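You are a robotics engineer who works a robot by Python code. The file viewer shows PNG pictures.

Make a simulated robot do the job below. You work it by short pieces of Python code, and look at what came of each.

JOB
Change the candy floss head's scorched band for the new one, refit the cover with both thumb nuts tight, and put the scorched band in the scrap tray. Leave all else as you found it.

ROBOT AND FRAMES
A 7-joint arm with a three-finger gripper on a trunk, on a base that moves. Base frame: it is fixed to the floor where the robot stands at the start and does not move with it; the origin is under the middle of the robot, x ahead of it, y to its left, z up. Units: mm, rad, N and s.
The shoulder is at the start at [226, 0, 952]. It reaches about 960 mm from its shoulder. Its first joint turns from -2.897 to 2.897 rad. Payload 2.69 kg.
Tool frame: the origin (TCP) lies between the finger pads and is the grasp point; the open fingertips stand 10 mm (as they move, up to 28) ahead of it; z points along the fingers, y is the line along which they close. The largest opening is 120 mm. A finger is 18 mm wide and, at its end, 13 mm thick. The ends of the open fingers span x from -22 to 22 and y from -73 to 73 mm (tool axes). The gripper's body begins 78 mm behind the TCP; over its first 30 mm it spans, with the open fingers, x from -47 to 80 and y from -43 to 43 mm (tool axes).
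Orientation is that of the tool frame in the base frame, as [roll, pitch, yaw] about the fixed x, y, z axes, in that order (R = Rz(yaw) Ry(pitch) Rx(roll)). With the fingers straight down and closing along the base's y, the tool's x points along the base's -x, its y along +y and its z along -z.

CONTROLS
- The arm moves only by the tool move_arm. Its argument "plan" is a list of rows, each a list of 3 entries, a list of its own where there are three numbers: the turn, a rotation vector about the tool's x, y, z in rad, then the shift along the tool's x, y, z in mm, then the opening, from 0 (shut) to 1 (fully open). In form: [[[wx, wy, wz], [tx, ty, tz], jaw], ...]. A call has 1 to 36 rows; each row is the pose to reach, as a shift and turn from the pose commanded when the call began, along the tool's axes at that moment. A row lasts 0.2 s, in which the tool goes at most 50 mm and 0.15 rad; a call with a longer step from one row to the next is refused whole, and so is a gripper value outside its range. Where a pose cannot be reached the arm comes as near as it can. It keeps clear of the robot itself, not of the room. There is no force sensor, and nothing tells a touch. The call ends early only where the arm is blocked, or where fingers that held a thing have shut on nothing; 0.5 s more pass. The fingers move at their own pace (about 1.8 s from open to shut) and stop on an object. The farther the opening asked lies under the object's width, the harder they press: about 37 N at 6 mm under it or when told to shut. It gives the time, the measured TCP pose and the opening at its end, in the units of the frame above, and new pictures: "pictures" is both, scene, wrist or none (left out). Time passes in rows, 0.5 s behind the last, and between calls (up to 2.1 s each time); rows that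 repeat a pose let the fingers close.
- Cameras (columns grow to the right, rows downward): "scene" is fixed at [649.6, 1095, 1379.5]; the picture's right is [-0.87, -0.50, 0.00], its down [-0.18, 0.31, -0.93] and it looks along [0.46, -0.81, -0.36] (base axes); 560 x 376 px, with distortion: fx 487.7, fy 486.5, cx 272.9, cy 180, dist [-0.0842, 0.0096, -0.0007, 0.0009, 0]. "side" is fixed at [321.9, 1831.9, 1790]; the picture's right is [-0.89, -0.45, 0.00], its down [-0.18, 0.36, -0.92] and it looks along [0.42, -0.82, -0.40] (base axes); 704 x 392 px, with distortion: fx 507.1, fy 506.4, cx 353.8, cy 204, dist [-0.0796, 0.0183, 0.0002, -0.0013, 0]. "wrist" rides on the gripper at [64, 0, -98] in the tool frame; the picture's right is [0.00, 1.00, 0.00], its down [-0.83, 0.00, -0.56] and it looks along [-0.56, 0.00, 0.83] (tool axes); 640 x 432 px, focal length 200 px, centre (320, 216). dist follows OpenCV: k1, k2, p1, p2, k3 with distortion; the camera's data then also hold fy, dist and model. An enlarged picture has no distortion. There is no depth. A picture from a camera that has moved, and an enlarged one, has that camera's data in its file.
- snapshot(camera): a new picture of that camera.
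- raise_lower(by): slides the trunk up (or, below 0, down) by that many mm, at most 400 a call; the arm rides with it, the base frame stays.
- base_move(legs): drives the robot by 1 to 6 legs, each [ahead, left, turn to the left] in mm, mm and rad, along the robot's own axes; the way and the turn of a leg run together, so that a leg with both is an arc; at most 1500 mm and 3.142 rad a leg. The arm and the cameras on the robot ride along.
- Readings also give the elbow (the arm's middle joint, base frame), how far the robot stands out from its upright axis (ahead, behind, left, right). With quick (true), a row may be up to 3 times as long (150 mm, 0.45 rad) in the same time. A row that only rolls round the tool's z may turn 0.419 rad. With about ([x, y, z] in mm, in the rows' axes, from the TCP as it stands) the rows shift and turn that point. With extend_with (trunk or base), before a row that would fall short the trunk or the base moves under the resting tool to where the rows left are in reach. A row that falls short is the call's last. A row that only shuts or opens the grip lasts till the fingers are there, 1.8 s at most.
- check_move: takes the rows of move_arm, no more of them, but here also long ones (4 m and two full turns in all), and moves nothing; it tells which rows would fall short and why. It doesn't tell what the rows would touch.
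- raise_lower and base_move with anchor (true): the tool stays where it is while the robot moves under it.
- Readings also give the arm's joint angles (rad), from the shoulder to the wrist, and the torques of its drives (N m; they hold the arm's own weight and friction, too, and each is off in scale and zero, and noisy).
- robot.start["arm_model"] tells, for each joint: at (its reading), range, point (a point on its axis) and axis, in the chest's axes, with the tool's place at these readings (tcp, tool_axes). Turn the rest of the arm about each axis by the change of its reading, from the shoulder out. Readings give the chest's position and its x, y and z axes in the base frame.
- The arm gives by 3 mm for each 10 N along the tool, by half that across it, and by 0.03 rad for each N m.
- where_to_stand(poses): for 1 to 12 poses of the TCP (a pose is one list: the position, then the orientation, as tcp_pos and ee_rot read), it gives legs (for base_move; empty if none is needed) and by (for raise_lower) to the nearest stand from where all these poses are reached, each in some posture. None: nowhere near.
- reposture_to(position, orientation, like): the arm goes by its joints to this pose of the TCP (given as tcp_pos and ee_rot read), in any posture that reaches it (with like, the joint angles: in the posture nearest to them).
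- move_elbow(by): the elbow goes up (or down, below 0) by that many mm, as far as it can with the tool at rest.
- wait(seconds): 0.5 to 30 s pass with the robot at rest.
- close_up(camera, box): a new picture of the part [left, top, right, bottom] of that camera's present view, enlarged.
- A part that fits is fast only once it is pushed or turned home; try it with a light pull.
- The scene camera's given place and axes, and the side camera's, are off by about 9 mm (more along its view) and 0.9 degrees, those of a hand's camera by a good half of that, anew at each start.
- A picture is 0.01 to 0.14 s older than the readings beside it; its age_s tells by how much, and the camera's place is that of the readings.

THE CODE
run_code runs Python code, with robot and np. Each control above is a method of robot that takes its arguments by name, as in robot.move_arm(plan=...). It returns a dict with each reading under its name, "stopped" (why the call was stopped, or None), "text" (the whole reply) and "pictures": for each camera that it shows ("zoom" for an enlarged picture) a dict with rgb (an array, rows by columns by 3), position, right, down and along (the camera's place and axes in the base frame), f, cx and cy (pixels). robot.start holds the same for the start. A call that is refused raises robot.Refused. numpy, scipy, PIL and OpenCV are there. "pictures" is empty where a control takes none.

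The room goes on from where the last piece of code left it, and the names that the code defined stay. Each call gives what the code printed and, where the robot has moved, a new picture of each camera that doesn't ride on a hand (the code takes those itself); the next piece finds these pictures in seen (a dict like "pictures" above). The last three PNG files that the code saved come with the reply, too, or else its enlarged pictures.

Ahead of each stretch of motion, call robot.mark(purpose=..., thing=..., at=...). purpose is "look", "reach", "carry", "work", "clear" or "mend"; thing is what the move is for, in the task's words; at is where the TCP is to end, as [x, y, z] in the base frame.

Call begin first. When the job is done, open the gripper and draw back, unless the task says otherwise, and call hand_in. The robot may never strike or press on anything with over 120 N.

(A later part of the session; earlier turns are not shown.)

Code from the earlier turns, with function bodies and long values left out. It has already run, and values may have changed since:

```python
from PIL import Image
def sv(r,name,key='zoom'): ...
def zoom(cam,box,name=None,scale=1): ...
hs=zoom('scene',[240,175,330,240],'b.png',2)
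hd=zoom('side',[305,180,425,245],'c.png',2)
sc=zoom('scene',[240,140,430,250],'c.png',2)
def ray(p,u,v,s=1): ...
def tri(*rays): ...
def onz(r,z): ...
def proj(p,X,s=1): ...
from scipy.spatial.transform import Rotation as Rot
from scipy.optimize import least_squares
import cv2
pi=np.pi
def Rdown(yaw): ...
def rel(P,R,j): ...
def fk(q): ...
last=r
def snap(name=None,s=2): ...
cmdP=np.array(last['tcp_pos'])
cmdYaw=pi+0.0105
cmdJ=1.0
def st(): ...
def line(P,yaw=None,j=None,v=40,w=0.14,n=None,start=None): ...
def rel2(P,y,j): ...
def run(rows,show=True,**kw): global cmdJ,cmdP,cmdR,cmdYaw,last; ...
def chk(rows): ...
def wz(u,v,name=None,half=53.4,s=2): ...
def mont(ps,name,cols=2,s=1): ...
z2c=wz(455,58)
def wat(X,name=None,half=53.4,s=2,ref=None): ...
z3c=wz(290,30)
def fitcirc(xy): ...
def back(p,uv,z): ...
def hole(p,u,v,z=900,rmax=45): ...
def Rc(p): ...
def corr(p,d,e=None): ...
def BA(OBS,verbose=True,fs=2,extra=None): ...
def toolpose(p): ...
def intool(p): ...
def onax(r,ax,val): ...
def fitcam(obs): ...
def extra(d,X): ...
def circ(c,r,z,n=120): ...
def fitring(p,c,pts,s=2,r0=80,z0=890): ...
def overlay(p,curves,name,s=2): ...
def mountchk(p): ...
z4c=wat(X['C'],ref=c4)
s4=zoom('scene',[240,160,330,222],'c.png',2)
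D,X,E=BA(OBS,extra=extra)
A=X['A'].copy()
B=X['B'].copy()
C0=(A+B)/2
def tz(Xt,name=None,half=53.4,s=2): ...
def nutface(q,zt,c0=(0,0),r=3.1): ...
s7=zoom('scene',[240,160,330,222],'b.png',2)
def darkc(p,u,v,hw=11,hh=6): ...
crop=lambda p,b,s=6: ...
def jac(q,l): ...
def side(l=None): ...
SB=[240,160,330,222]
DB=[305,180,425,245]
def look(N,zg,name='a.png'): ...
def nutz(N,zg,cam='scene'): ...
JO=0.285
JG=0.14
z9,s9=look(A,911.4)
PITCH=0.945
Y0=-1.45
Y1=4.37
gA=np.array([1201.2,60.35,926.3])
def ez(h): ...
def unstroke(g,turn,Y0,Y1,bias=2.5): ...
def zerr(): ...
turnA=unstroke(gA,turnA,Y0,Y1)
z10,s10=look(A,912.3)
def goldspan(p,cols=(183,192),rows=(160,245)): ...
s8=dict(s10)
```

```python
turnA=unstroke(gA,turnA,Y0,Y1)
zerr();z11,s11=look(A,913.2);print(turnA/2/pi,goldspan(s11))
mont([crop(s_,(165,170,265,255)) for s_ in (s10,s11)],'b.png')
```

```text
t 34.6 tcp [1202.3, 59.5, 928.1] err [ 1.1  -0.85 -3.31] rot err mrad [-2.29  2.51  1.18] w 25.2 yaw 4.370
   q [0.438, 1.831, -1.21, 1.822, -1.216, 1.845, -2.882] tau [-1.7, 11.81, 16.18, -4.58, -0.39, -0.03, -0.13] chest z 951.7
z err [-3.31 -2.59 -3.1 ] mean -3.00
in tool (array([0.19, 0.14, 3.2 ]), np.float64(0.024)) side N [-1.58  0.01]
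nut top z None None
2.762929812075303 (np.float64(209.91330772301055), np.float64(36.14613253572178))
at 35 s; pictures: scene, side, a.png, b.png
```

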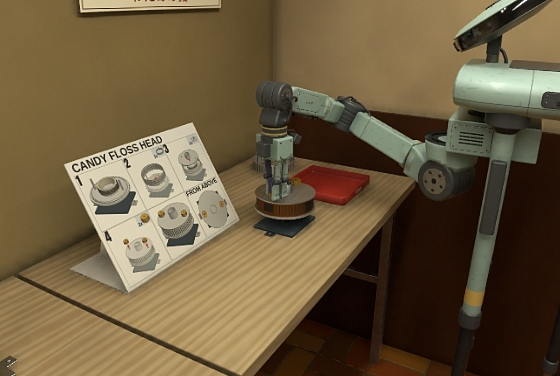

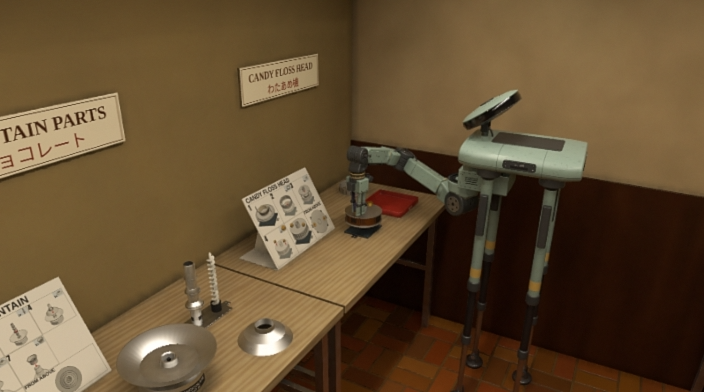

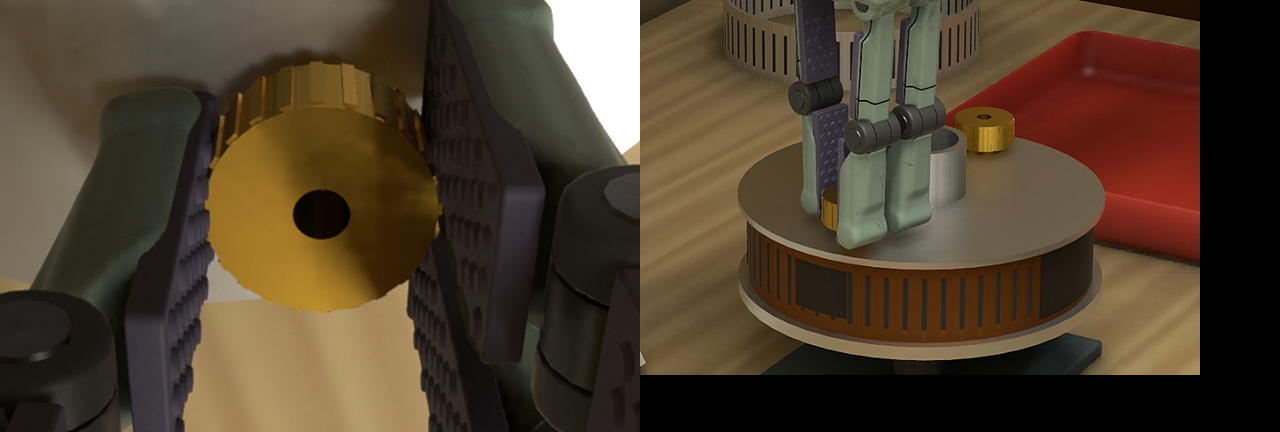

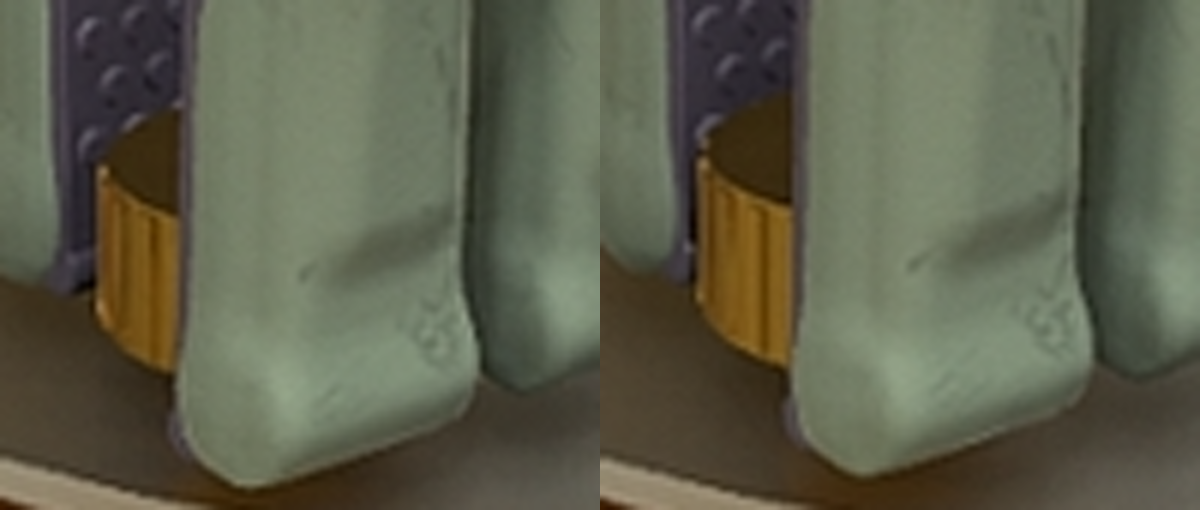

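```python
prev=goldspan(s11)[0];ss=[s11]
for k in range(3):
    turnA=unstroke(gA,turnA,Y0,Y1)
    e=zerr();zz,s_=look(A,A[2]+turnA/2/pi*PITCH);gs=goldspan(s_);print('turns',turnA/2/pi,gs,prev-gs[0]);ss.append(s_)
    d_=prev-gs[0];prev=gs[0]
    if last['stopped'] or e>-1.4 or not 1.2<d_<2.8: break
mont([crop(s_,(165,165,265,250),5) for s_ in ss],'b.png')
```

```text
t 42.4 tcp [1202.7, 59.7, 928.6] err [ 1.5  -0.65 -3.69] rot err mrad [-0.41  1.84  3.18] w 25.7 yaw 4.370
   q [0.445, 1.845, -1.216, 1.822, -1.206, 1.831, -2.889] tau [-1.71, 12.12, 15.8, -3.88, 0.52, 1.08, -0.12] chest z 951.2
z err [-3.69 -3.42 -3.12] mean -3.41
in tool (array([0.27, 0.5 , 3.22]), np.float64(0.021)) side N [2.44 4.  ]
nut top z None None
turns 3.689211580870134 (np.float64(208.05994936871173), np.float64(36.214950044705965)) 1.8533583542988197
t 50.2 tcp [1201.3, 59.4, 933.8] err [ 0.1  -0.95  0.64] rot err mrad [0.53 1.5  1.19] w 25.1 yaw 4.370
   q [0.433, 1.813, -1.187, 1.817, -1.225, 1.869, -2.875] tau [-1.84, 11.06, 12.18, -2.57, 0.2, 0.16, -0.05] chest z 951.2
z err [ 0.64  0.77 -1.08] mean 0.11
in tool (array([0.15, 0.46, 3.19]), np.float64(0.022)) side N [0.86 0.56]
nut top z 914.41 2.4
turns 4.615493349664965 (np.float64(201.77180807000582), np.float64(32.64705804457299)) 6.288141298705909
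at 50 s; pictures: scene, side, a.png, b.png
```

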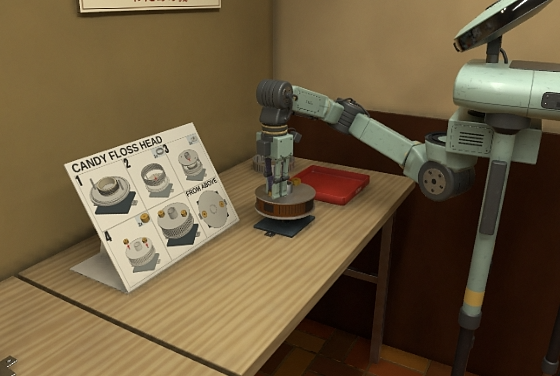

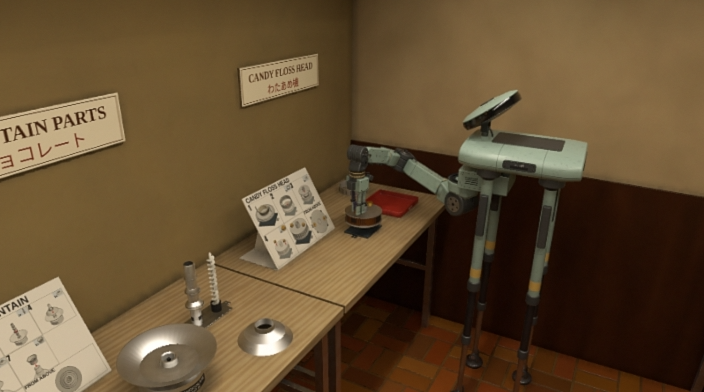

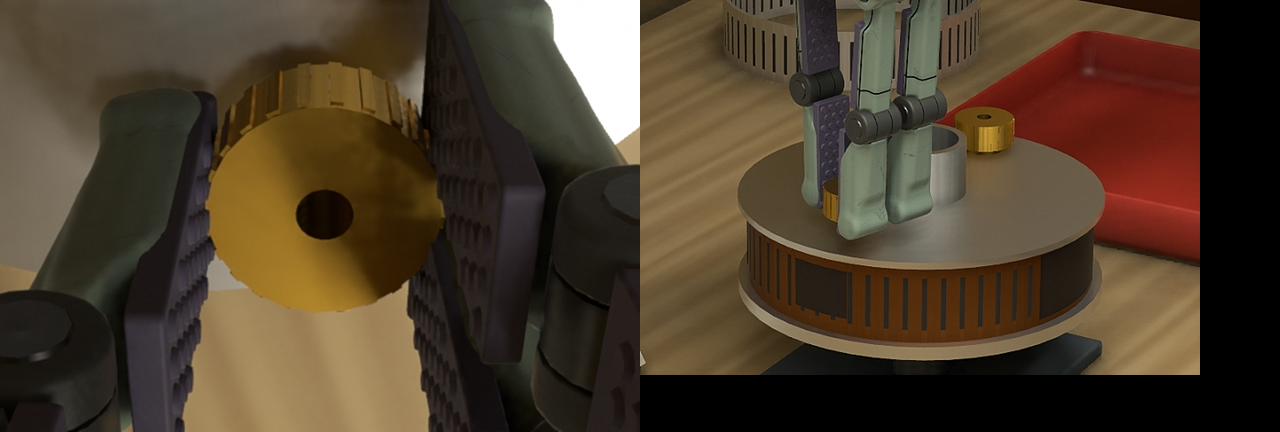

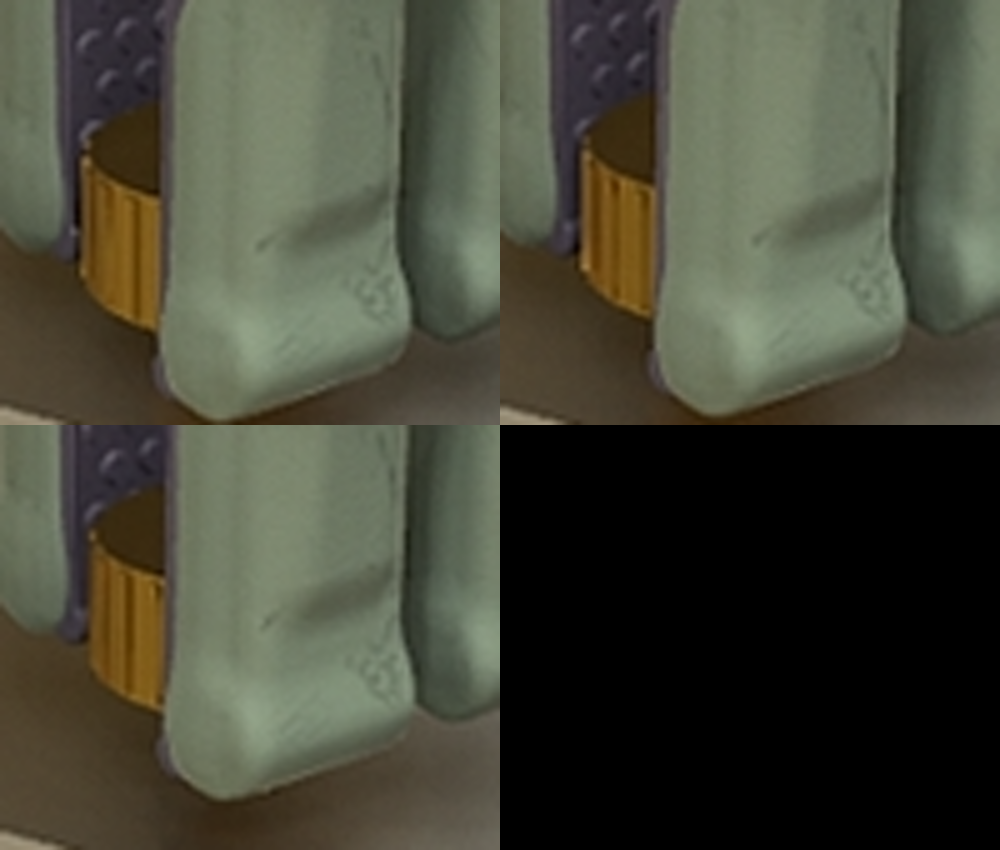

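```python
DS=fitcam([(s4,(428.04,401.76),A,0.3),(s4,(688.5,233.7),B,0.3),(hs,(908,478),X['P'],5),(sc,(1032,277),X['K'],5)])
DD=fitcam([(hd,(609,380),A,0.5),(hd,(759,269),B,0.5),(hd,(902,540),X['P'],4),(hd,(331,566),X['C'],3)])
hsC=corr(hs,DS);hdC=corr(hd,DD)
ang=np.arctan2(-(A-B)[0],(A-B)[1]);Rz=Rot.from_euler('z',ang).as_matrix()
for p,pts in ((hsC,[(194,609),(642,725),(908,499)]),(hdC,[(455,627),(738,696),(902,553)])):
    def res(x): return np.ravel([proj(p,np.r_[C0[:2],0]+Rz@[sx*x[0],sy*x[1],x[2]],2)-uv for (sx,sy),uv in zip([(1,1),(-1,1),(-1,-1)],pts)])
    s=least_squares(res,[65,65,800]);print(s.x,s.fun)
print('card corner',tri(ray(corr(z2c,D,E[2]),87,370),ray(corr(z3c,D,E[3]),414,180),ray(corr(z4c,D,E[4]),353,165)))
print('cover top',fitring(hsC,C0,[(214,195),(913,195),(563,328),(400,80),(800,104)]))
print('cover bottom',fitring(hsC,C0,[(214,206),(913,206),(563,341)]))
print('band bottom',fitring(hsC,C0,[(236,352),(888,352),(563,480)],z0=860))
print('tube top',fitring(hsC,C0,[(480,90),(650,90),(565,121)],r0=20,z0=918))
```

```text
[11.26 -5.52 13.91  8.2  15.58  1.14] [ 0.3 -0.1 -0.3  0.1 -0.3  1.   0.3  0.1  1.6 -0.8  1.2  0.5  1.   0.1]
[ 5.66 -0.44 13.02  7.11 -0.14 -9.59] [ 1.   0.1 -1.   0.1 -0.3  0.5  0.4 -1.1  0.8 -0.1  1.1  0.4 -0.  -0.6]
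[ 59.1   68.91 801.83] [-1.45 -2.5  -1.61  0.85 -0.97  1.62]
[ 59.19  69.16 801.1 ] [-0.65 -1.38 -0.7   0.81 -0.6   0.53]
card corner (array([1312.38,   51.2 ,  807.1 ]), [0.1, 0.0, 0.0])
cover top (array([ 81.19, 894.84]), array([-0.3,  0.1,  0.1, -0.1,  0.2]))
cover bottom (array([ 81.2 , 891.73]), array([-0.3,  0.2,  0. ]))
band bottom (array([ 76.45, 856.11]), array([-0.3,  0.2,  0. ]))
tube top (array([ 19.64, 919.57]), array([-0.3,  0.2,  0. ]))
at 50 s; pictures: none, as the robot has not moved
```

```python
ZT=801.8
def arc(P1,yaw1,ztop,j1=None,up=14,dn=14,vmax=42,w=0.145,via=None,jspan=(0.1,0.8),nup=2,ndn=2):
    "straight up by up, rounded arc at ztop with the turn, straight down by dn"
    P0=cmdP.copy();P1=np.array(P1,float);j1=cmdJ if j1 is None else j1
    a=P0+ez(up);b=P1+ez(dn)
    pts=[a,np.r_[a[:2],max(ztop,a[2])]]+([np.array(v,float) for v in via] if via else [])+[np.r_[b[:2],max(ztop,b[2])],b]
    q=[pts[0]]
    for p in pts[1:]:
        if np.linalg.norm(p-q[-1])>0.5:q.append(p)
    dense=[q[0]]
    for i in range(1,len(q)-1):
        l0=np.linalg.norm(q[i]-q[i-1]);l1=np.linalg.norm(q[i+1]-q[i])
        r0=min(60,l0*(1 if i==1 else .5));r1=min(60,l1*(1 if i==len(q)-2 else .5))
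        s0=q[i]+(q[i-1]-q[i])/l0*r0;s1=q[i]+(q[i+1]-q[i])/l1*r1
        for t in np.linspace(0,1,20):dense.append((1-t)**2*s0+2*t*(1-t)*q[i]+t*t*s1)
    dense.append(q[-1]);dense=np.array(dense);S=np.r_[0,np.cumsum(np.linalg.norm(np.diff(dense,axis=0),axis=1))]
    n=max(2,int(np.ceil(1.3*S[-1]/vmax)),int(np.ceil(abs(yaw1-cmdYaw)/w)))
    rows=[(P0+ez(up*(k/nup)**1.5),cmdYaw,cmdJ) for k in range(1,nup+1)] if up else []
    for k in range(1,n+1):
        t=k/n;e=0.45*t+0.55*t*t*(3-2*t)
        P=np.array([np.interp(e*S[-1],S,dense[:,i]) for i in range(3)])
        rows.append((P,cmdYaw+(yaw1-cmdYaw)*t,cmdJ+(j1-cmdJ)*float(np.clip((t-jspan[0])/(jspan[1]-jspan[0]),0,1))))
    if dn: rows+=[(P1+ez(dn*(1-k/ndn)**1.5),yaw1,j1) for k in range(1,ndn+1)]
    return rows
parkA=np.array([1090,130,ZT+31.3])
rows=arc(parkA,1.5,975)
for P,y,j in rows:print(P,round(y,2),round(np.linalg.norm(P[:2]-C0[:2])))
chk(rows)
```

```text
[1201.2    60.35  938.11] 4.37 61
[1201.2    60.35  947.16] 4.37 61
[1200.37   60.87  953.67] 4.23 61
[1196.87   63.06  960.98] 4.08 63
[1190.1    67.3   967.08] 3.94 68
[1180.97   73.02  971.2 ] 3.8 76
[1170.33   79.68  973.63] 3.65 85
[1158.67   86.99  974.78] 3.51 96
[1146.26   94.76  975.  ] 3.37 109
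[1133.33  102.86  974.6 ] 3.22 123
[1120.29  111.03  971.83] 3.08 137
[1108.12  118.65  965.19] 2.94 150
[1098.59  124.62  954.12] 2.79 161
[1092.89  128.19  940.04] 2.65 167
[1090.43  129.73  925.09] 2.5 170
[1090.    130.    910.46] 2.36 170
[1090.    130.    896.64] 2.22 170
[1090.    130.    883.85] 2.07 170
[1090.    130.    872.29] 1.93 170
[1090.    130.    862.18] 1.79 170
[1090.    130.    853.71] 1.64 170
[1090.   130.   847.1] 1.5 170
[1090.    130.    838.05] 1.5 170
[1090.   130.   833.1] 1.5 170
every row is in reach
at 50 s; pictures: scene, side
```

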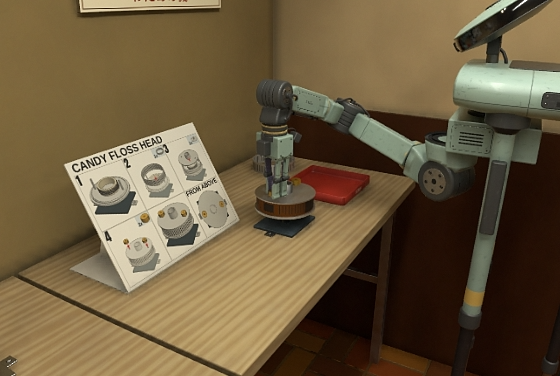

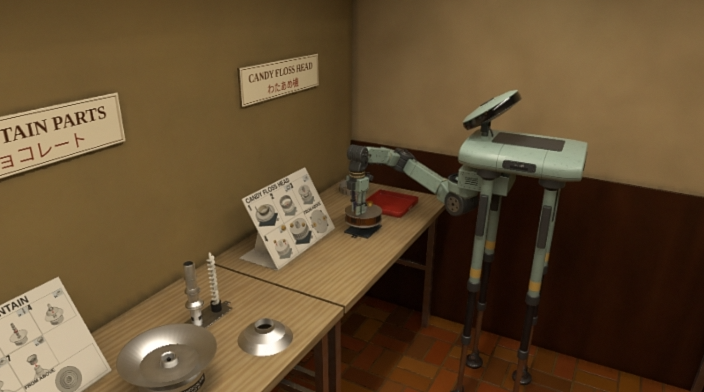

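```python
SC0=robot.start['pictures']['scene'];SD0=robot.start['pictures']['side']
def szoom(Xw,name=None,cam='scene',half=None,s=2):
    p0=SC0 if cam=='scene' else SD0;Dd=DS if cam=='scene' else DD
    u,v=proj(corr(p0,Dd),Xw);H,W=p0['rgb'].shape[:2];half=half or W/12;hv=half*H/W
    return corr(zoom(cam,[u-half,v-hv,u+half,v+hv],name,s),Dd)
robot.mark(purpose='carry',thing='first thumb nut',at=parkA.tolist())
run(rows);zerr()
zz=tz([0,0,16]);print(nutface(intool(zz),16))
p=szoom(parkA-ez(15));
u,v=proj(p,[1090,130,ZT+16]);uv=darkc(p,u,v);uv=darkc(p,*uv);print(tri(ray(p,*uv),(parkA,np.array([0,0,1.]))))
sA=corr(zoom('scene',SB,'b.png',2),DS);dA=corr(zoom('side',DB),DD)
mont([zz,crop(p,(200,130,360,240),4)],'a.png')
```

```text
t 55.3 tcp [1091.1, 128.5, 834.4] err [ 1.1 -1.5  1.3] rot err mrad [-3.88  1.87 -1.  ] w 25.1 yaw 1.500
   q [0.283, 1.85, -1.401, 2.086, -1.243, 1.578, 0.339] tau [-1.72, 9.21, 12.44, -3.85, 0.04, 0.01, -0.13] chest z 950.1
z err [ 1.3   1.03 -0.23] mean 0.70
(array([0.16, 0.36, 3.07]), np.float64(0.156))
(array([1089.6 ,  129.82,  820.41]), [0.4, 0.4])
at 55 s; pictures: scene, side, b.png, a.png
```

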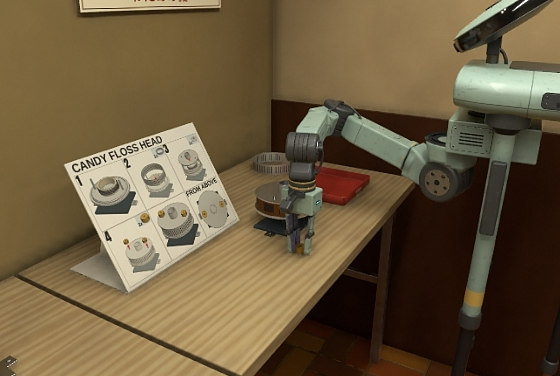

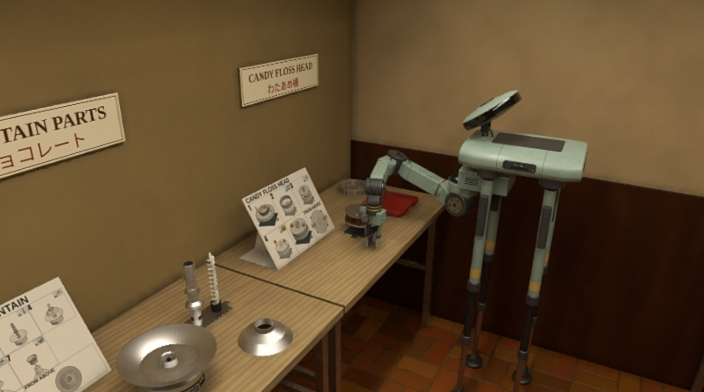

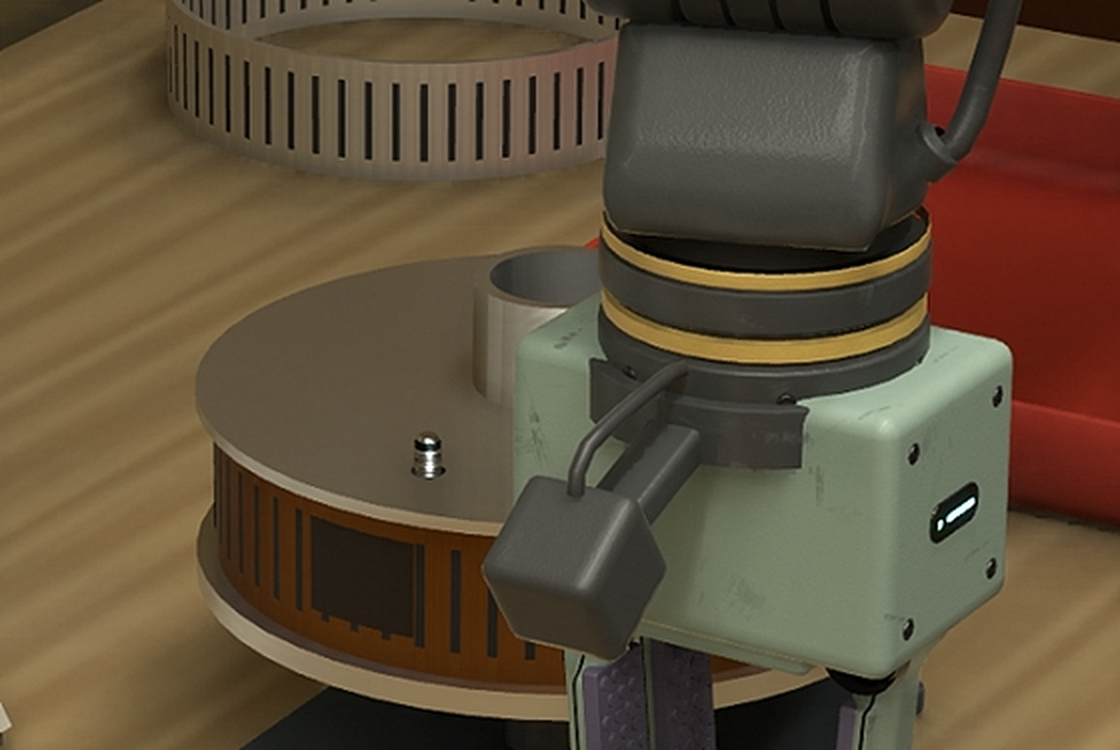

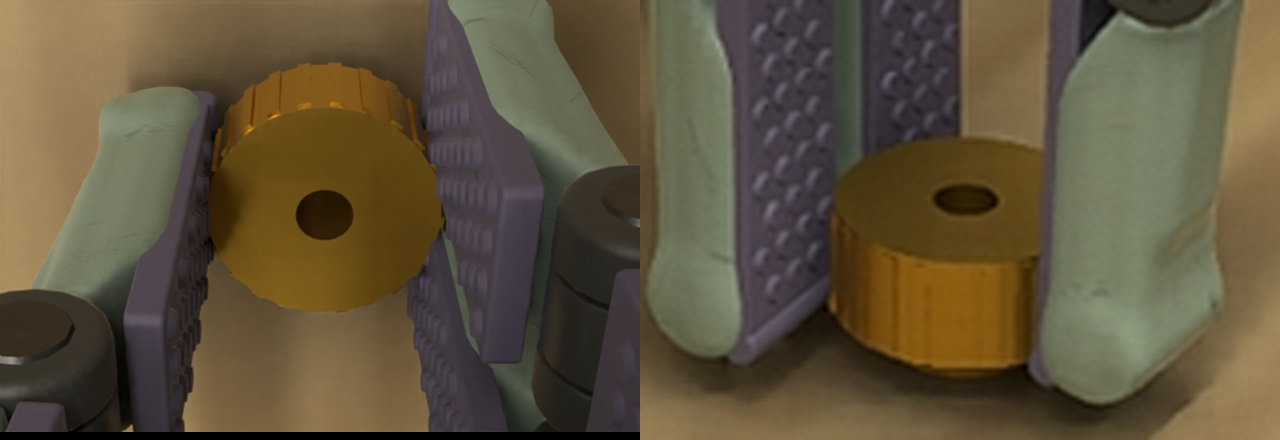

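```python
run(line(parkA-ez(2.2)));zerr()
p=szoom(parkA-ez(15));uv0=uv.copy()
uv=darkc(p,uv[0],uv[1]+2);uv=darkc(p,*uv);print(uv-uv0,tri(ray(p,*uv),(parkA,np.array([0,0,1.]))))
```

```text
t 55.8 tcp [1090.8, 129.9, 831.1] err [ 0.8 -0.1  0.2] rot err mrad [-3.88  1.87 -1.  ] w 25.1 yaw 1.500
   q [0.279, 1.848, -1.405, 2.087, -1.246, 1.576, 0.342] tau [-1.83, 9.39, 12.05, -3.07, -0.02, -0.13, -0.06] chest z 950.2
z err [0.2 1.  0.2] mean 0.46
[-1.51  3.82] (array([1089.86,  129.94,  818.64]), [0.2, 0.2])
at 56 s; pictures: scene, side, 107_zoom.png, 108_zoom.png
```

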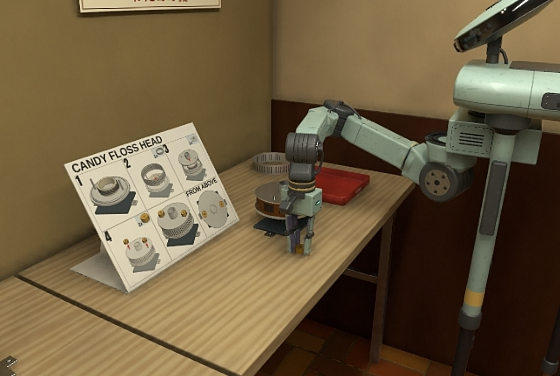

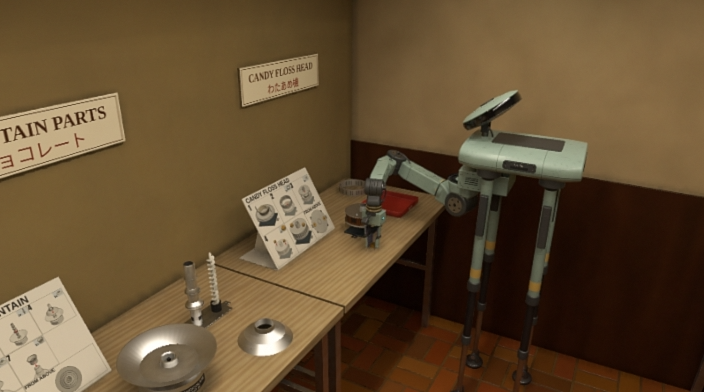

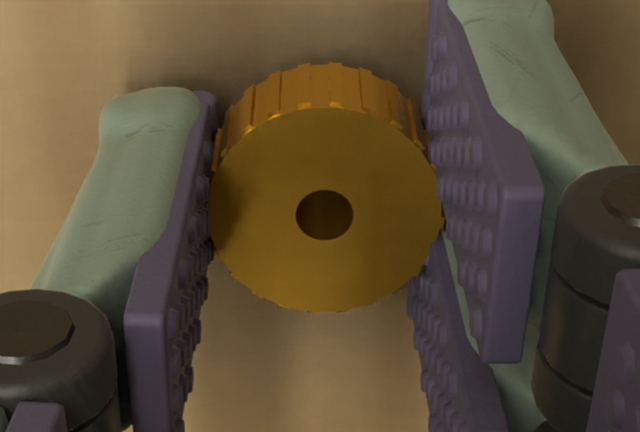

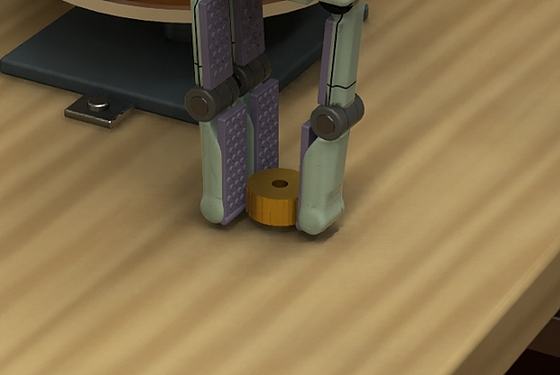

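```python
gB=np.array([B[0]+0.3,B[1]+1.0,926.3]);Y0B=-1.6
robot.mark(purpose='clear',thing='first thumb nut',at=cmdP.tolist())
run([(cmdP,cmdYaw,0.31)],show=False)
p=szoom(parkA-ez(15));uv0=uv.copy();uv=darkc(p,uv[0],uv[1]+1);uv=darkc(p,*uv);print(uv-uv0,tri(ray(p,*uv),(parkA,np.array([0,0,1.]))))
print(nutface(intool(tz([0,0,16])),16))
robot.mark(purpose='reach',thing='second thumb nut',at=gB.tolist())
rows=arc(gB,Y0B,972,up=20,dn=27,ndn=3);chk(rows)
run(rows)
zb0,sb0=look(B,910.5)
```

```text
[0.08 1.44] (array([1089.84,  129.92,  817.99]), [0.2, 0.2])
(array([-0.64,  0.34,  3.02]), np.float64(0.484))
every row is in reach
t 62.1 tcp [1199.6, -58.9, 924.5] err [ 1.16 -0.16 -1.8 ] rot err mrad [ 1.98 -0.65 -0.  ] w 37.1 yaw -1.600
   q [0.867, 2.026, -1.269, 1.99, -1.033, 1.634, 2.82] tau [-1.18, 8.5, 11.44, -5.49, 0.06, 0.06, -0.13] chest z 952.0
in tool (array([0.87, 0.64, 3.21]), np.float64(0.011)) side N [0.3  0.14]
nut top z 910.58 0.0
at 62 s; pictures: scene, side, a.png
```

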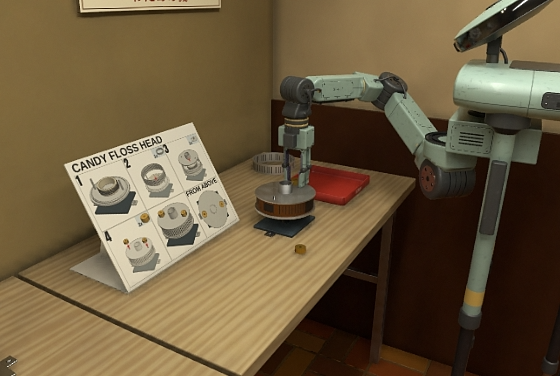

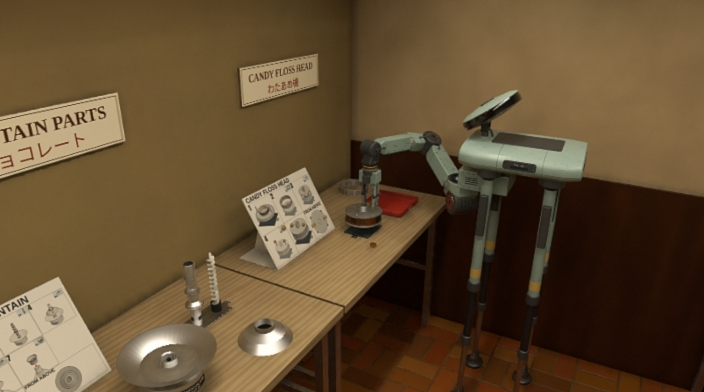

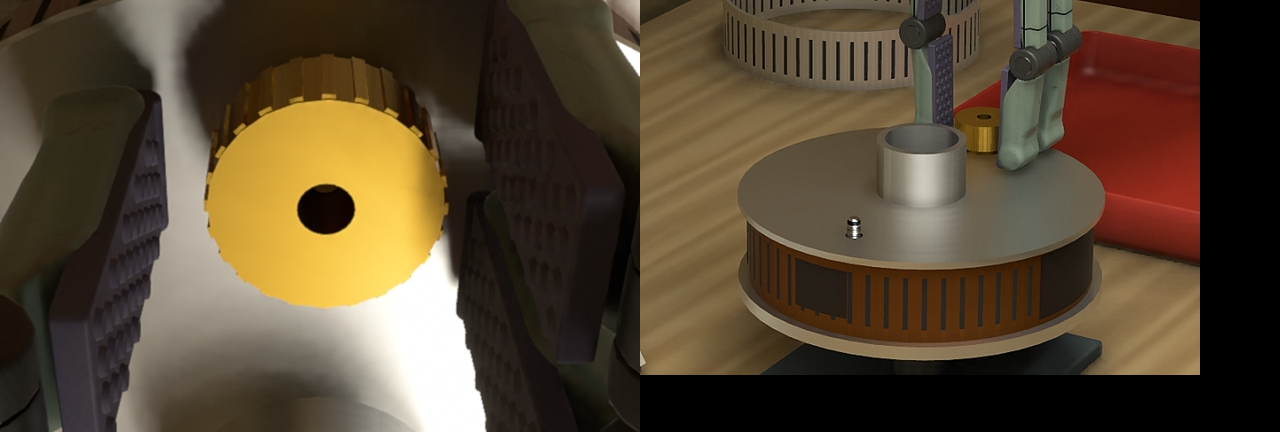

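```python
gB[0]-=0.4;Y1B=4.2
robot.mark(purpose='work',thing='second thumb nut',at=gB.tolist())
rows=[(gB,Y0B,cmdJ),(gB,Y0B,JG)]
rows+=line(gB+ez(0.9),Y1B,JG,w=0.417,start=rows[-1])
run(rows);turnB=Y1B-Y0B
zerr();zb1,sb1=look(B,911.4)
mont([crop(s_,(295,80,395,165),6) for s_ in (sb0,sb1)],'b.png')
```

```text
t 66.3 tcp [1198.7, -58.0, 926.4] err [ 0.66  0.74 -0.8 ] rot err mrad [ 3.59 -3.83  4.18] w 25.2 yaw 4.200
   q [0.773, 1.789, -1.133, 1.993, -1.18, 1.859, -2.866] tau [-1.38, 10.23, 12.57, -3.47, 0.39, 1.04, -0.13] chest z 951.1
z err [-0.8  -2.07 -2.32] mean -1.73
in tool (array([ 1.47, -0.12,  3.23]), np.float64(0.127)) side N [2.47 3.57]
nut top z 913.43 3.6
at 66 s; pictures: scene, side, a.png, b.png
```

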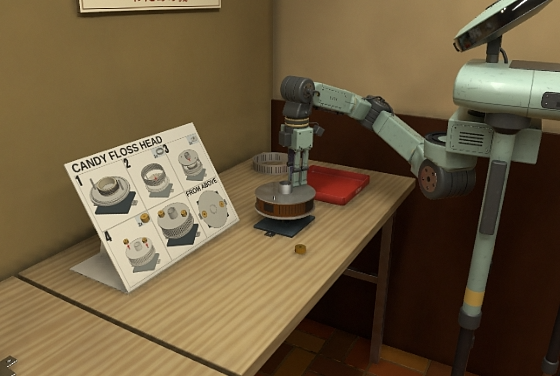

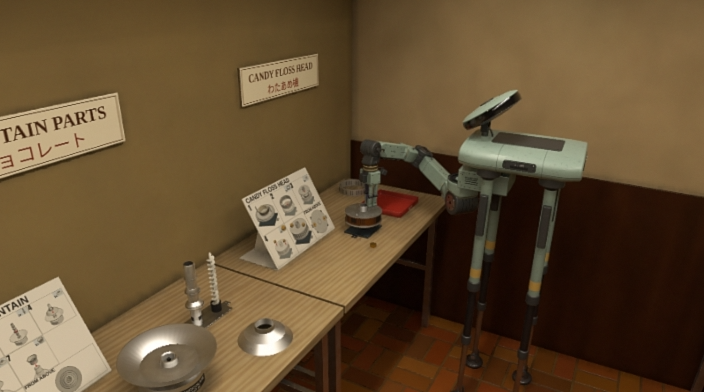

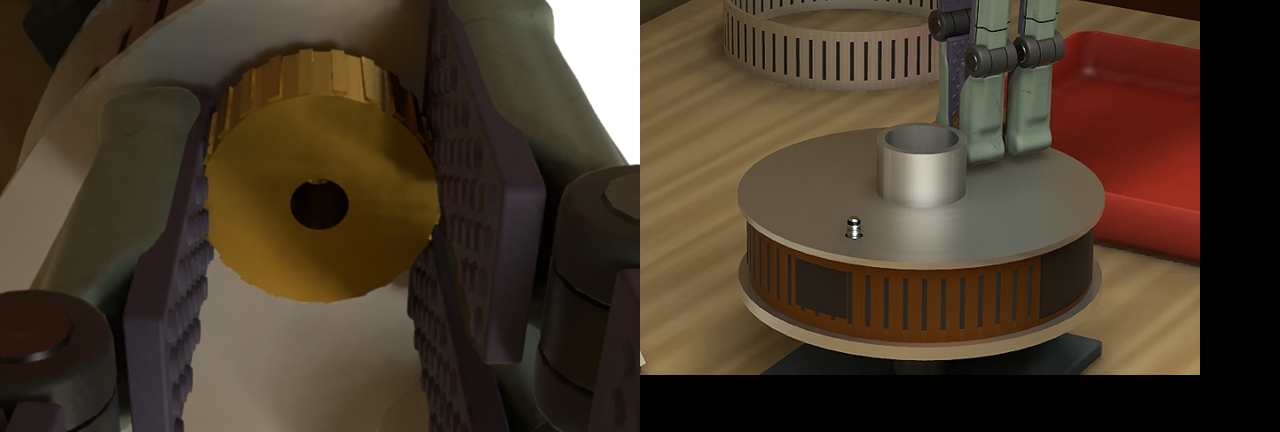

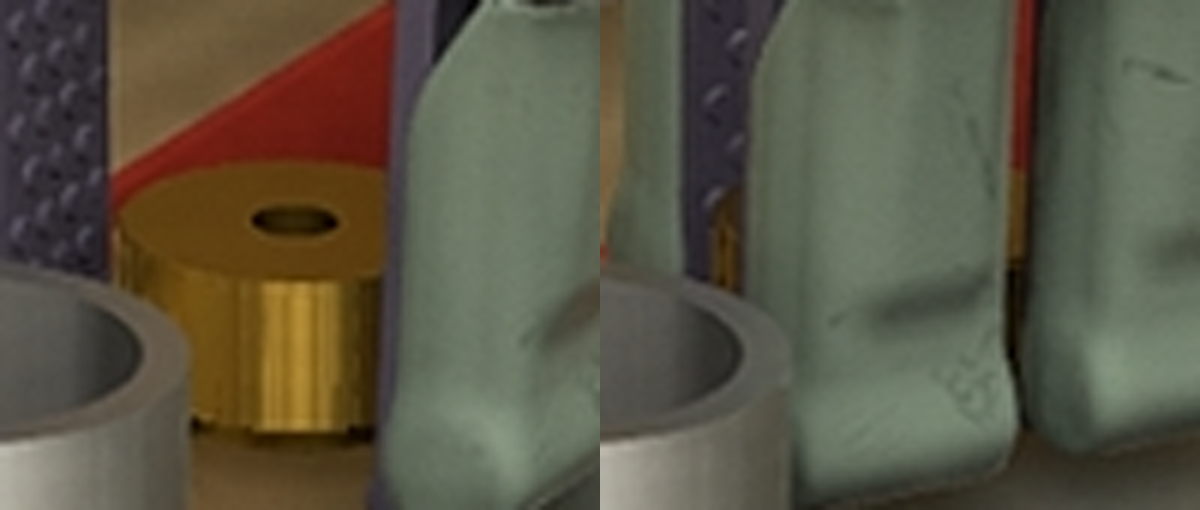

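```python
def unstroke(g,turn,Y0,Y1,bias=2.5):
    h=turn/2/pi*PITCH
    rows=[(g+ez(h),cmdYaw,cmdJ),(g+ez(h),cmdYaw,JO)]
    rows+=line(g+ez(h),Y0,JO,w=0.417,start=rows[-1])
    rows+=[(g+ez(h),Y0,JG)]
    rows+=line(g+ez(h+(Y1-Y0)/2/pi*PITCH+bias),Y1,JG,w=0.417,start=rows[-1])
    run(rows);return turn+Y1-Y0
def shift(p0,p1,b,m=14):
    g0=cv2.cvtColor(p0['rgb'],cv2.COLOR_RGB2GRAY).astype(np.float32);g1=cv2.cvtColor(p1['rgb'],cv2.COLOR_RGB2GRAY).astype(np.float32)
    r=cv2.matchTemplate(g1[b[1]-m:b[3]+m,b[0]-m:b[2]+m],g0[b[1]:b[3],b[0]:b[2]],cv2.TM_CCOEFF_NORMED)
    r=cv2.resize(r,None,fx=10,fy=10,interpolation=cv2.INTER_LANCZOS4);i=np.unravel_index(r.argmax(),r.shape)
    return (np.array(i[::-1])+.5)/10-.5-m
ss=[sb1]
for k in range(4):
    turnB=unstroke(gB,turnB,Y0B,Y1B)
    e=zerr();zz,s_=look(B,B[2]+turnB/2/pi*PITCH);sh=shift(ss[-1],s_,(328,40,420,85));ss.append(s_)
    print('turns',turnB/2/pi,'hand shift px',sh)
    if last['stopped'] or e>-1.5 or sh[1]<-5.5: break
mont([crop(s_,(295,80,395,165),4) for s_ in ss],'b.png',3)
```

```text
t 74.0 tcp [1198.6, -59.3, 928.0] err [ 0.56 -0.56 -2.54] rot err mrad [-2.25 -4.01  3.19] w 25.6 yaw 4.200
   q [0.768, 1.787, -1.127, 1.988, -1.183, 1.871, -2.864] tau [-3.19, 10.53, 14.1, -4.14, 0.45, -0.44, -0.09] chest z 951.4
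z err [-2.54 -3.09 -3.09] mean -2.91
in tool (array([1.47, 0.6 , 3.22]), np.float64(0.044)) side N [ 1.39 -2.08]
nut top z 914.31 3.9
turns 1.8461973398659859 hand shift px [ 1.25 -4.85]
t 81.9 tcp [1199.6, -60.0, 928.2] err [ 1.56 -1.26 -3.22] rot err mrad [ 2.9  -0.96 -1.81] w 25.6 yaw 4.200
   q [0.782, 1.812, -1.138, 1.984, -1.162, 1.848, -2.873] tau [-1.9, 10.29, 14.31, -4.73, -0.15, -0.03, -0.14] chest z 951.1
z err [-3.22 -2.53 -2.38] mean -2.71
in tool (array([1.05, 0.38, 3.22]), np.float64(0.018)) side N [-0.62  0.03]
nut top z nan nan
turns 2.769296009798979 hand shift px [ 1.35 -2.45]
t 89.8 tcp [1198.8, -60.1, 929.9] err [ 0.76 -1.36 -2.39] rot err mrad [-0.78 -1.39 -0.81] w 24.8 yaw 4.200
   q [0.782, 1.827, -1.145, 1.983, -1.154, 1.841, -2.876] tau [-1.53, 10.13, 14.01, -4.85, 0.11, 0.03, -0.16] chest z 951.1
z err [-2.39 -1.61 -2.36] mean -2.12
in tool (array([1.34, 0.08, 3.23]), np.float64(0.016)) side N [0.46 0.  ]
nut top z 911.92 3.9
turns 3.692394679731972 hand shift px [-0.75 -1.65]
t 97.6 tcp [1198.1, -60.2, 933.1] err [ 0.06 -1.46 -0.06] rot err mrad [-2.24 -4.01  7.19] w 24.8 yaw 4.200
   q [0.778, 1.824, -1.136, 1.981, -1.155, 1.852, -2.878] tau [-2.2, 9.46, 12.95, -3.47, 0.61, -0.62, -0.1] chest z 951.0
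z err [-0.06 -0.23 -0.69] mean -0.33
in tool (array([0.91, 0.68, 3.2 ]), np.float64(0.049)) side N [ 1.82 -2.93]
nut top z 911.36 2.4
turns 4.615493349664965 hand shift px [ 0.75 -5.25]
at 98 s; pictures: scene, side, a.png, b.png
```

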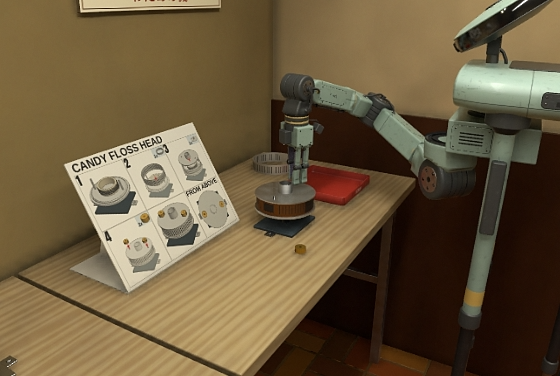

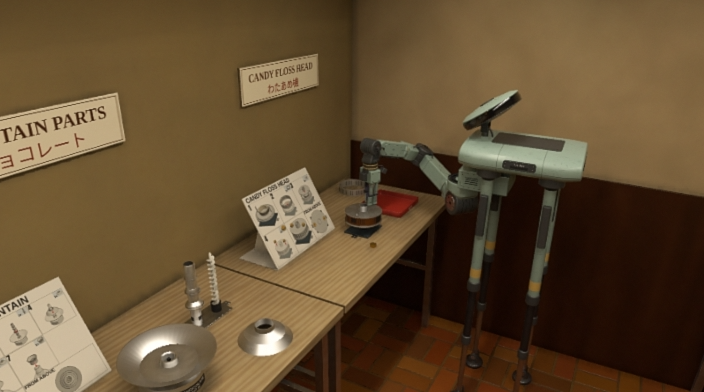

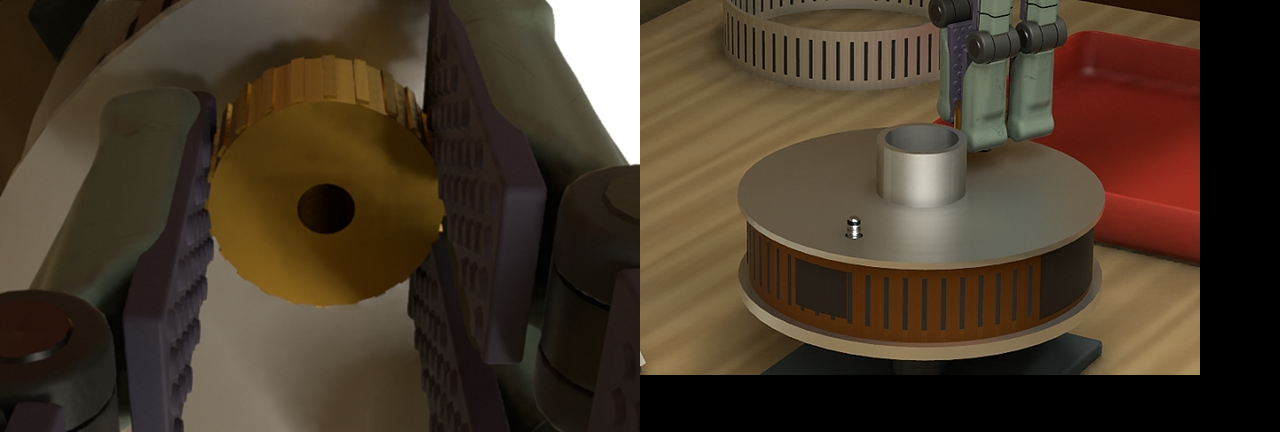

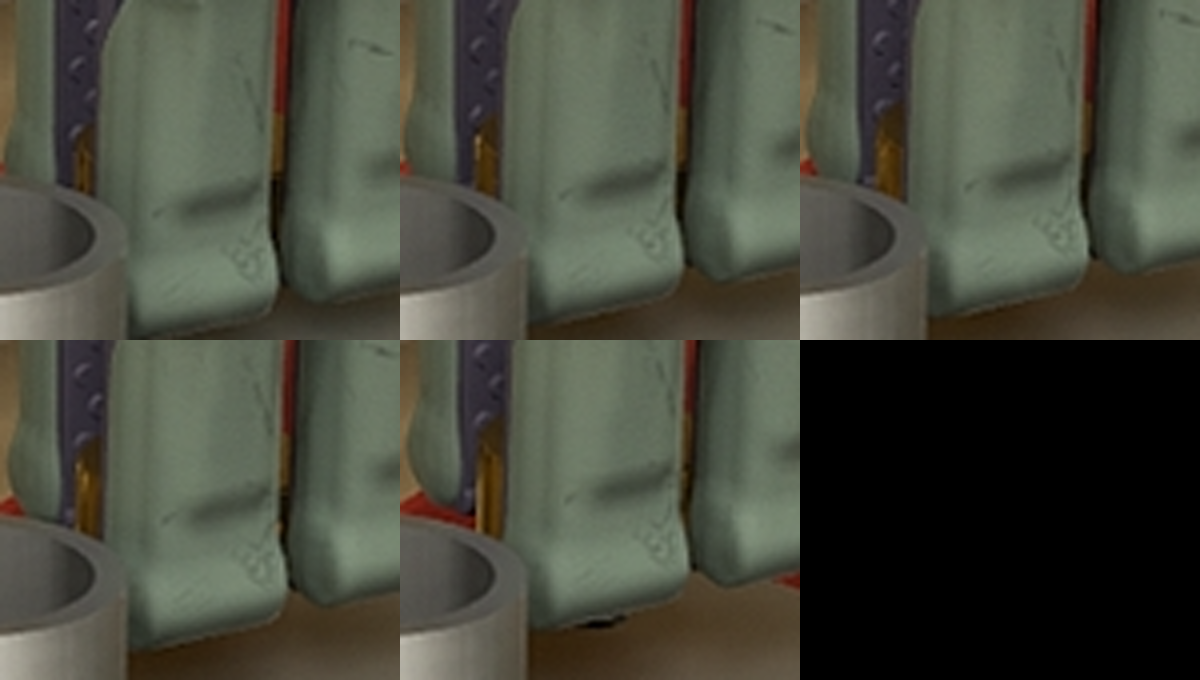

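```python
parkA=np.array([1090,130,830.3]);parkB=np.array([1050,30,830.3])
robot.mark(purpose='carry',thing='second thumb nut',at=parkB.tolist())
rows=arc(parkB,2.7,975,up=22,nup=3);chk(rows)
print([ (round(np.linalg.norm(P[:2]-C0[:2])),round(P[2])) for P,y,j in rows])
run(rows);zerr()
zz=tz([0,0,16]);print(nutface(intool(zz),16))
p=szoom(parkB-ez(15));sB=corr(zoom('scene',SB),DS);dB=corr(zoom('side',DB),DD)
mont([zz,p,sB,dB],'a.png')
```

```text
every row is in reach
[(58, 937), (58, 945), (58, 955), (55, 967), (51, 973), (58, 975), (77, 975), (104, 975), (133, 965), (150, 939), (153, 909), (153, 882), (153, 860), (153, 844), (153, 835), (153, 830)]
t 101.2 tcp [1051.1, 28.6, 831.7] err [ 1.1 -1.4  1.4] rot err mrad [-0.54  0.25  1.  ] w 24.8 yaw 2.700
   q [0.592, 1.859, -1.292, 2.396, -1.175, 1.543, -0.85] tau [-1.65, 7.71, 10.8, -4.07, -0.05, 0.1, -0.16] chest z 952.3
z err [1.4  0.66 1.1 ] mean 1.05
(array([0.86, 0.66, 3.12]), np.float64(0.023))
at 101 s; pictures: scene, side, a.png
```

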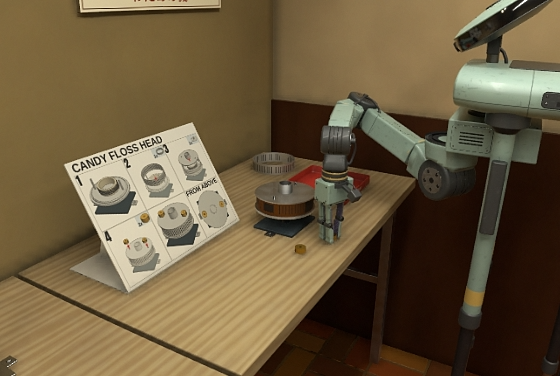

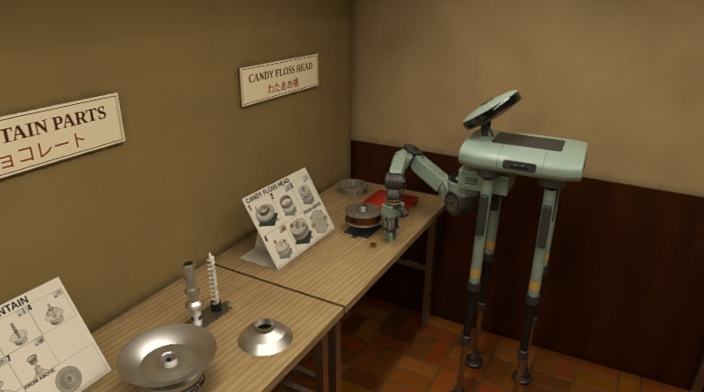

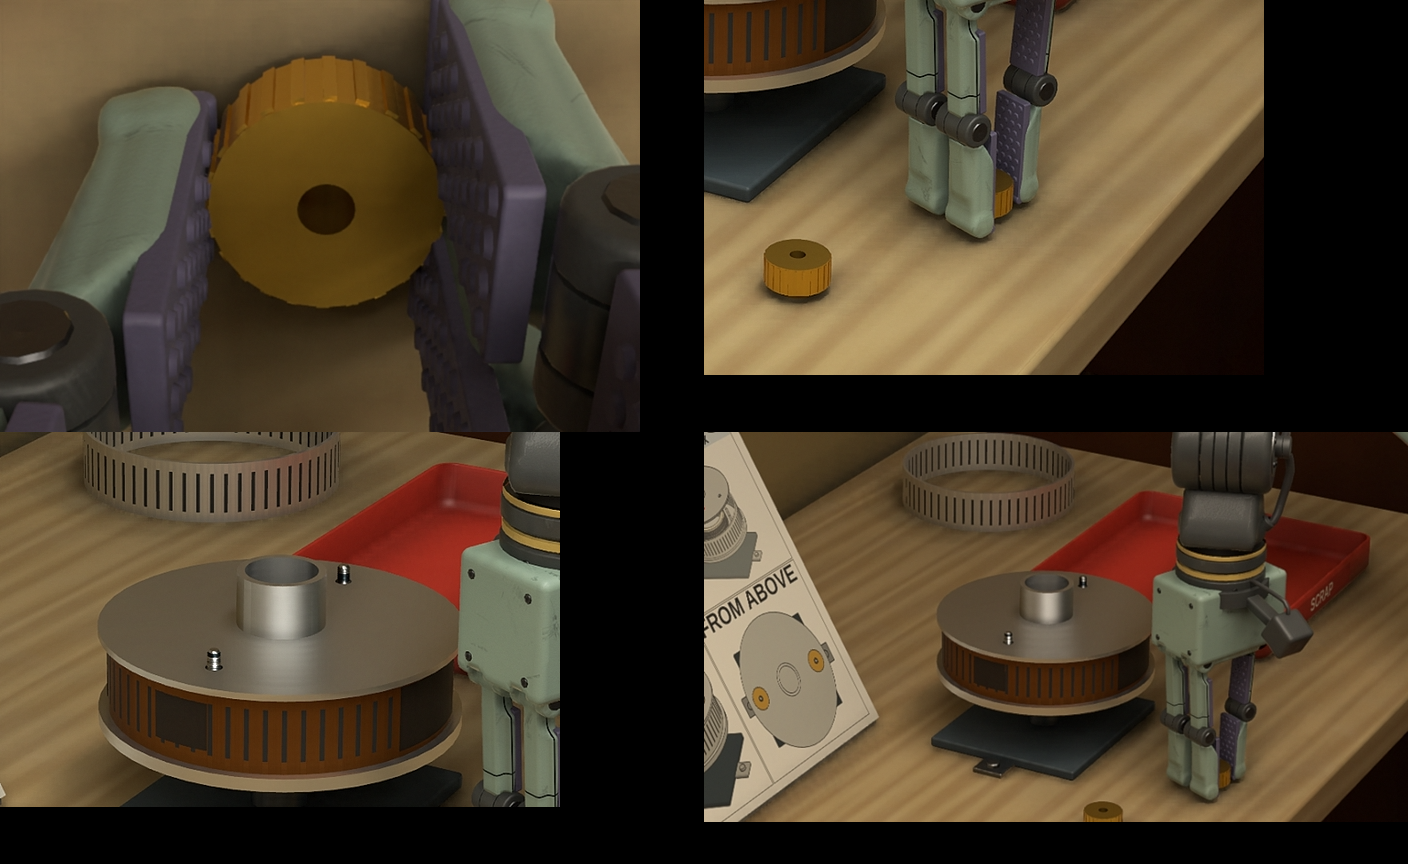

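```python
robot.mark(purpose='clear',thing='second thumb nut',at=cmdP.tolist())
run([(cmdP,cmdYaw,0.31)],show=False)
zz=tz([0,0,16]);print(nutface(intool(zz),16))
gC=np.array([C0[0]+0.0,C0[1]+1.2,926.3]);YC=float(np.arctan2((A-B)[1],(A-B)[0]));print(gC,YC)
robot.mark(purpose='reach',thing='cover',at=gC.tolist())
rows=arc(gC,YC,975,j1=0.43,up=20,dn=27,ndn=3);chk(rows)
run(rows)
wC=snap('a.png')
cA=tz([59.4,0,31]);cB=tz([-59.4,0,31]);cT=tz([0,0,10]);sC=corr(zoom('scene',SB),DS)
mont([cA,cB,cT,sC],'b.png')
```

```text
(array([0.84, 0.72, 3.11]), np.float64(0.064))
[1199.52    0.88  926.3 ] 1.5476655866603455
every row is in reach
t 104.9 tcp [1199.5, 1.4, 926.9] err [-0.02  0.52  0.6 ] rot err mrad [2.04 1.55 0.34] w 52.2 yaw 1.548
   q [0.665, 1.963, -1.265, 1.92, -1.093, 1.698, -0.19] tau [-1.35, 9.36, 11.76, -4.42, -0.01, 0.0, -0.08] chest z 951.9
at 105 s; pictures: scene, side, a.png, b.png
```

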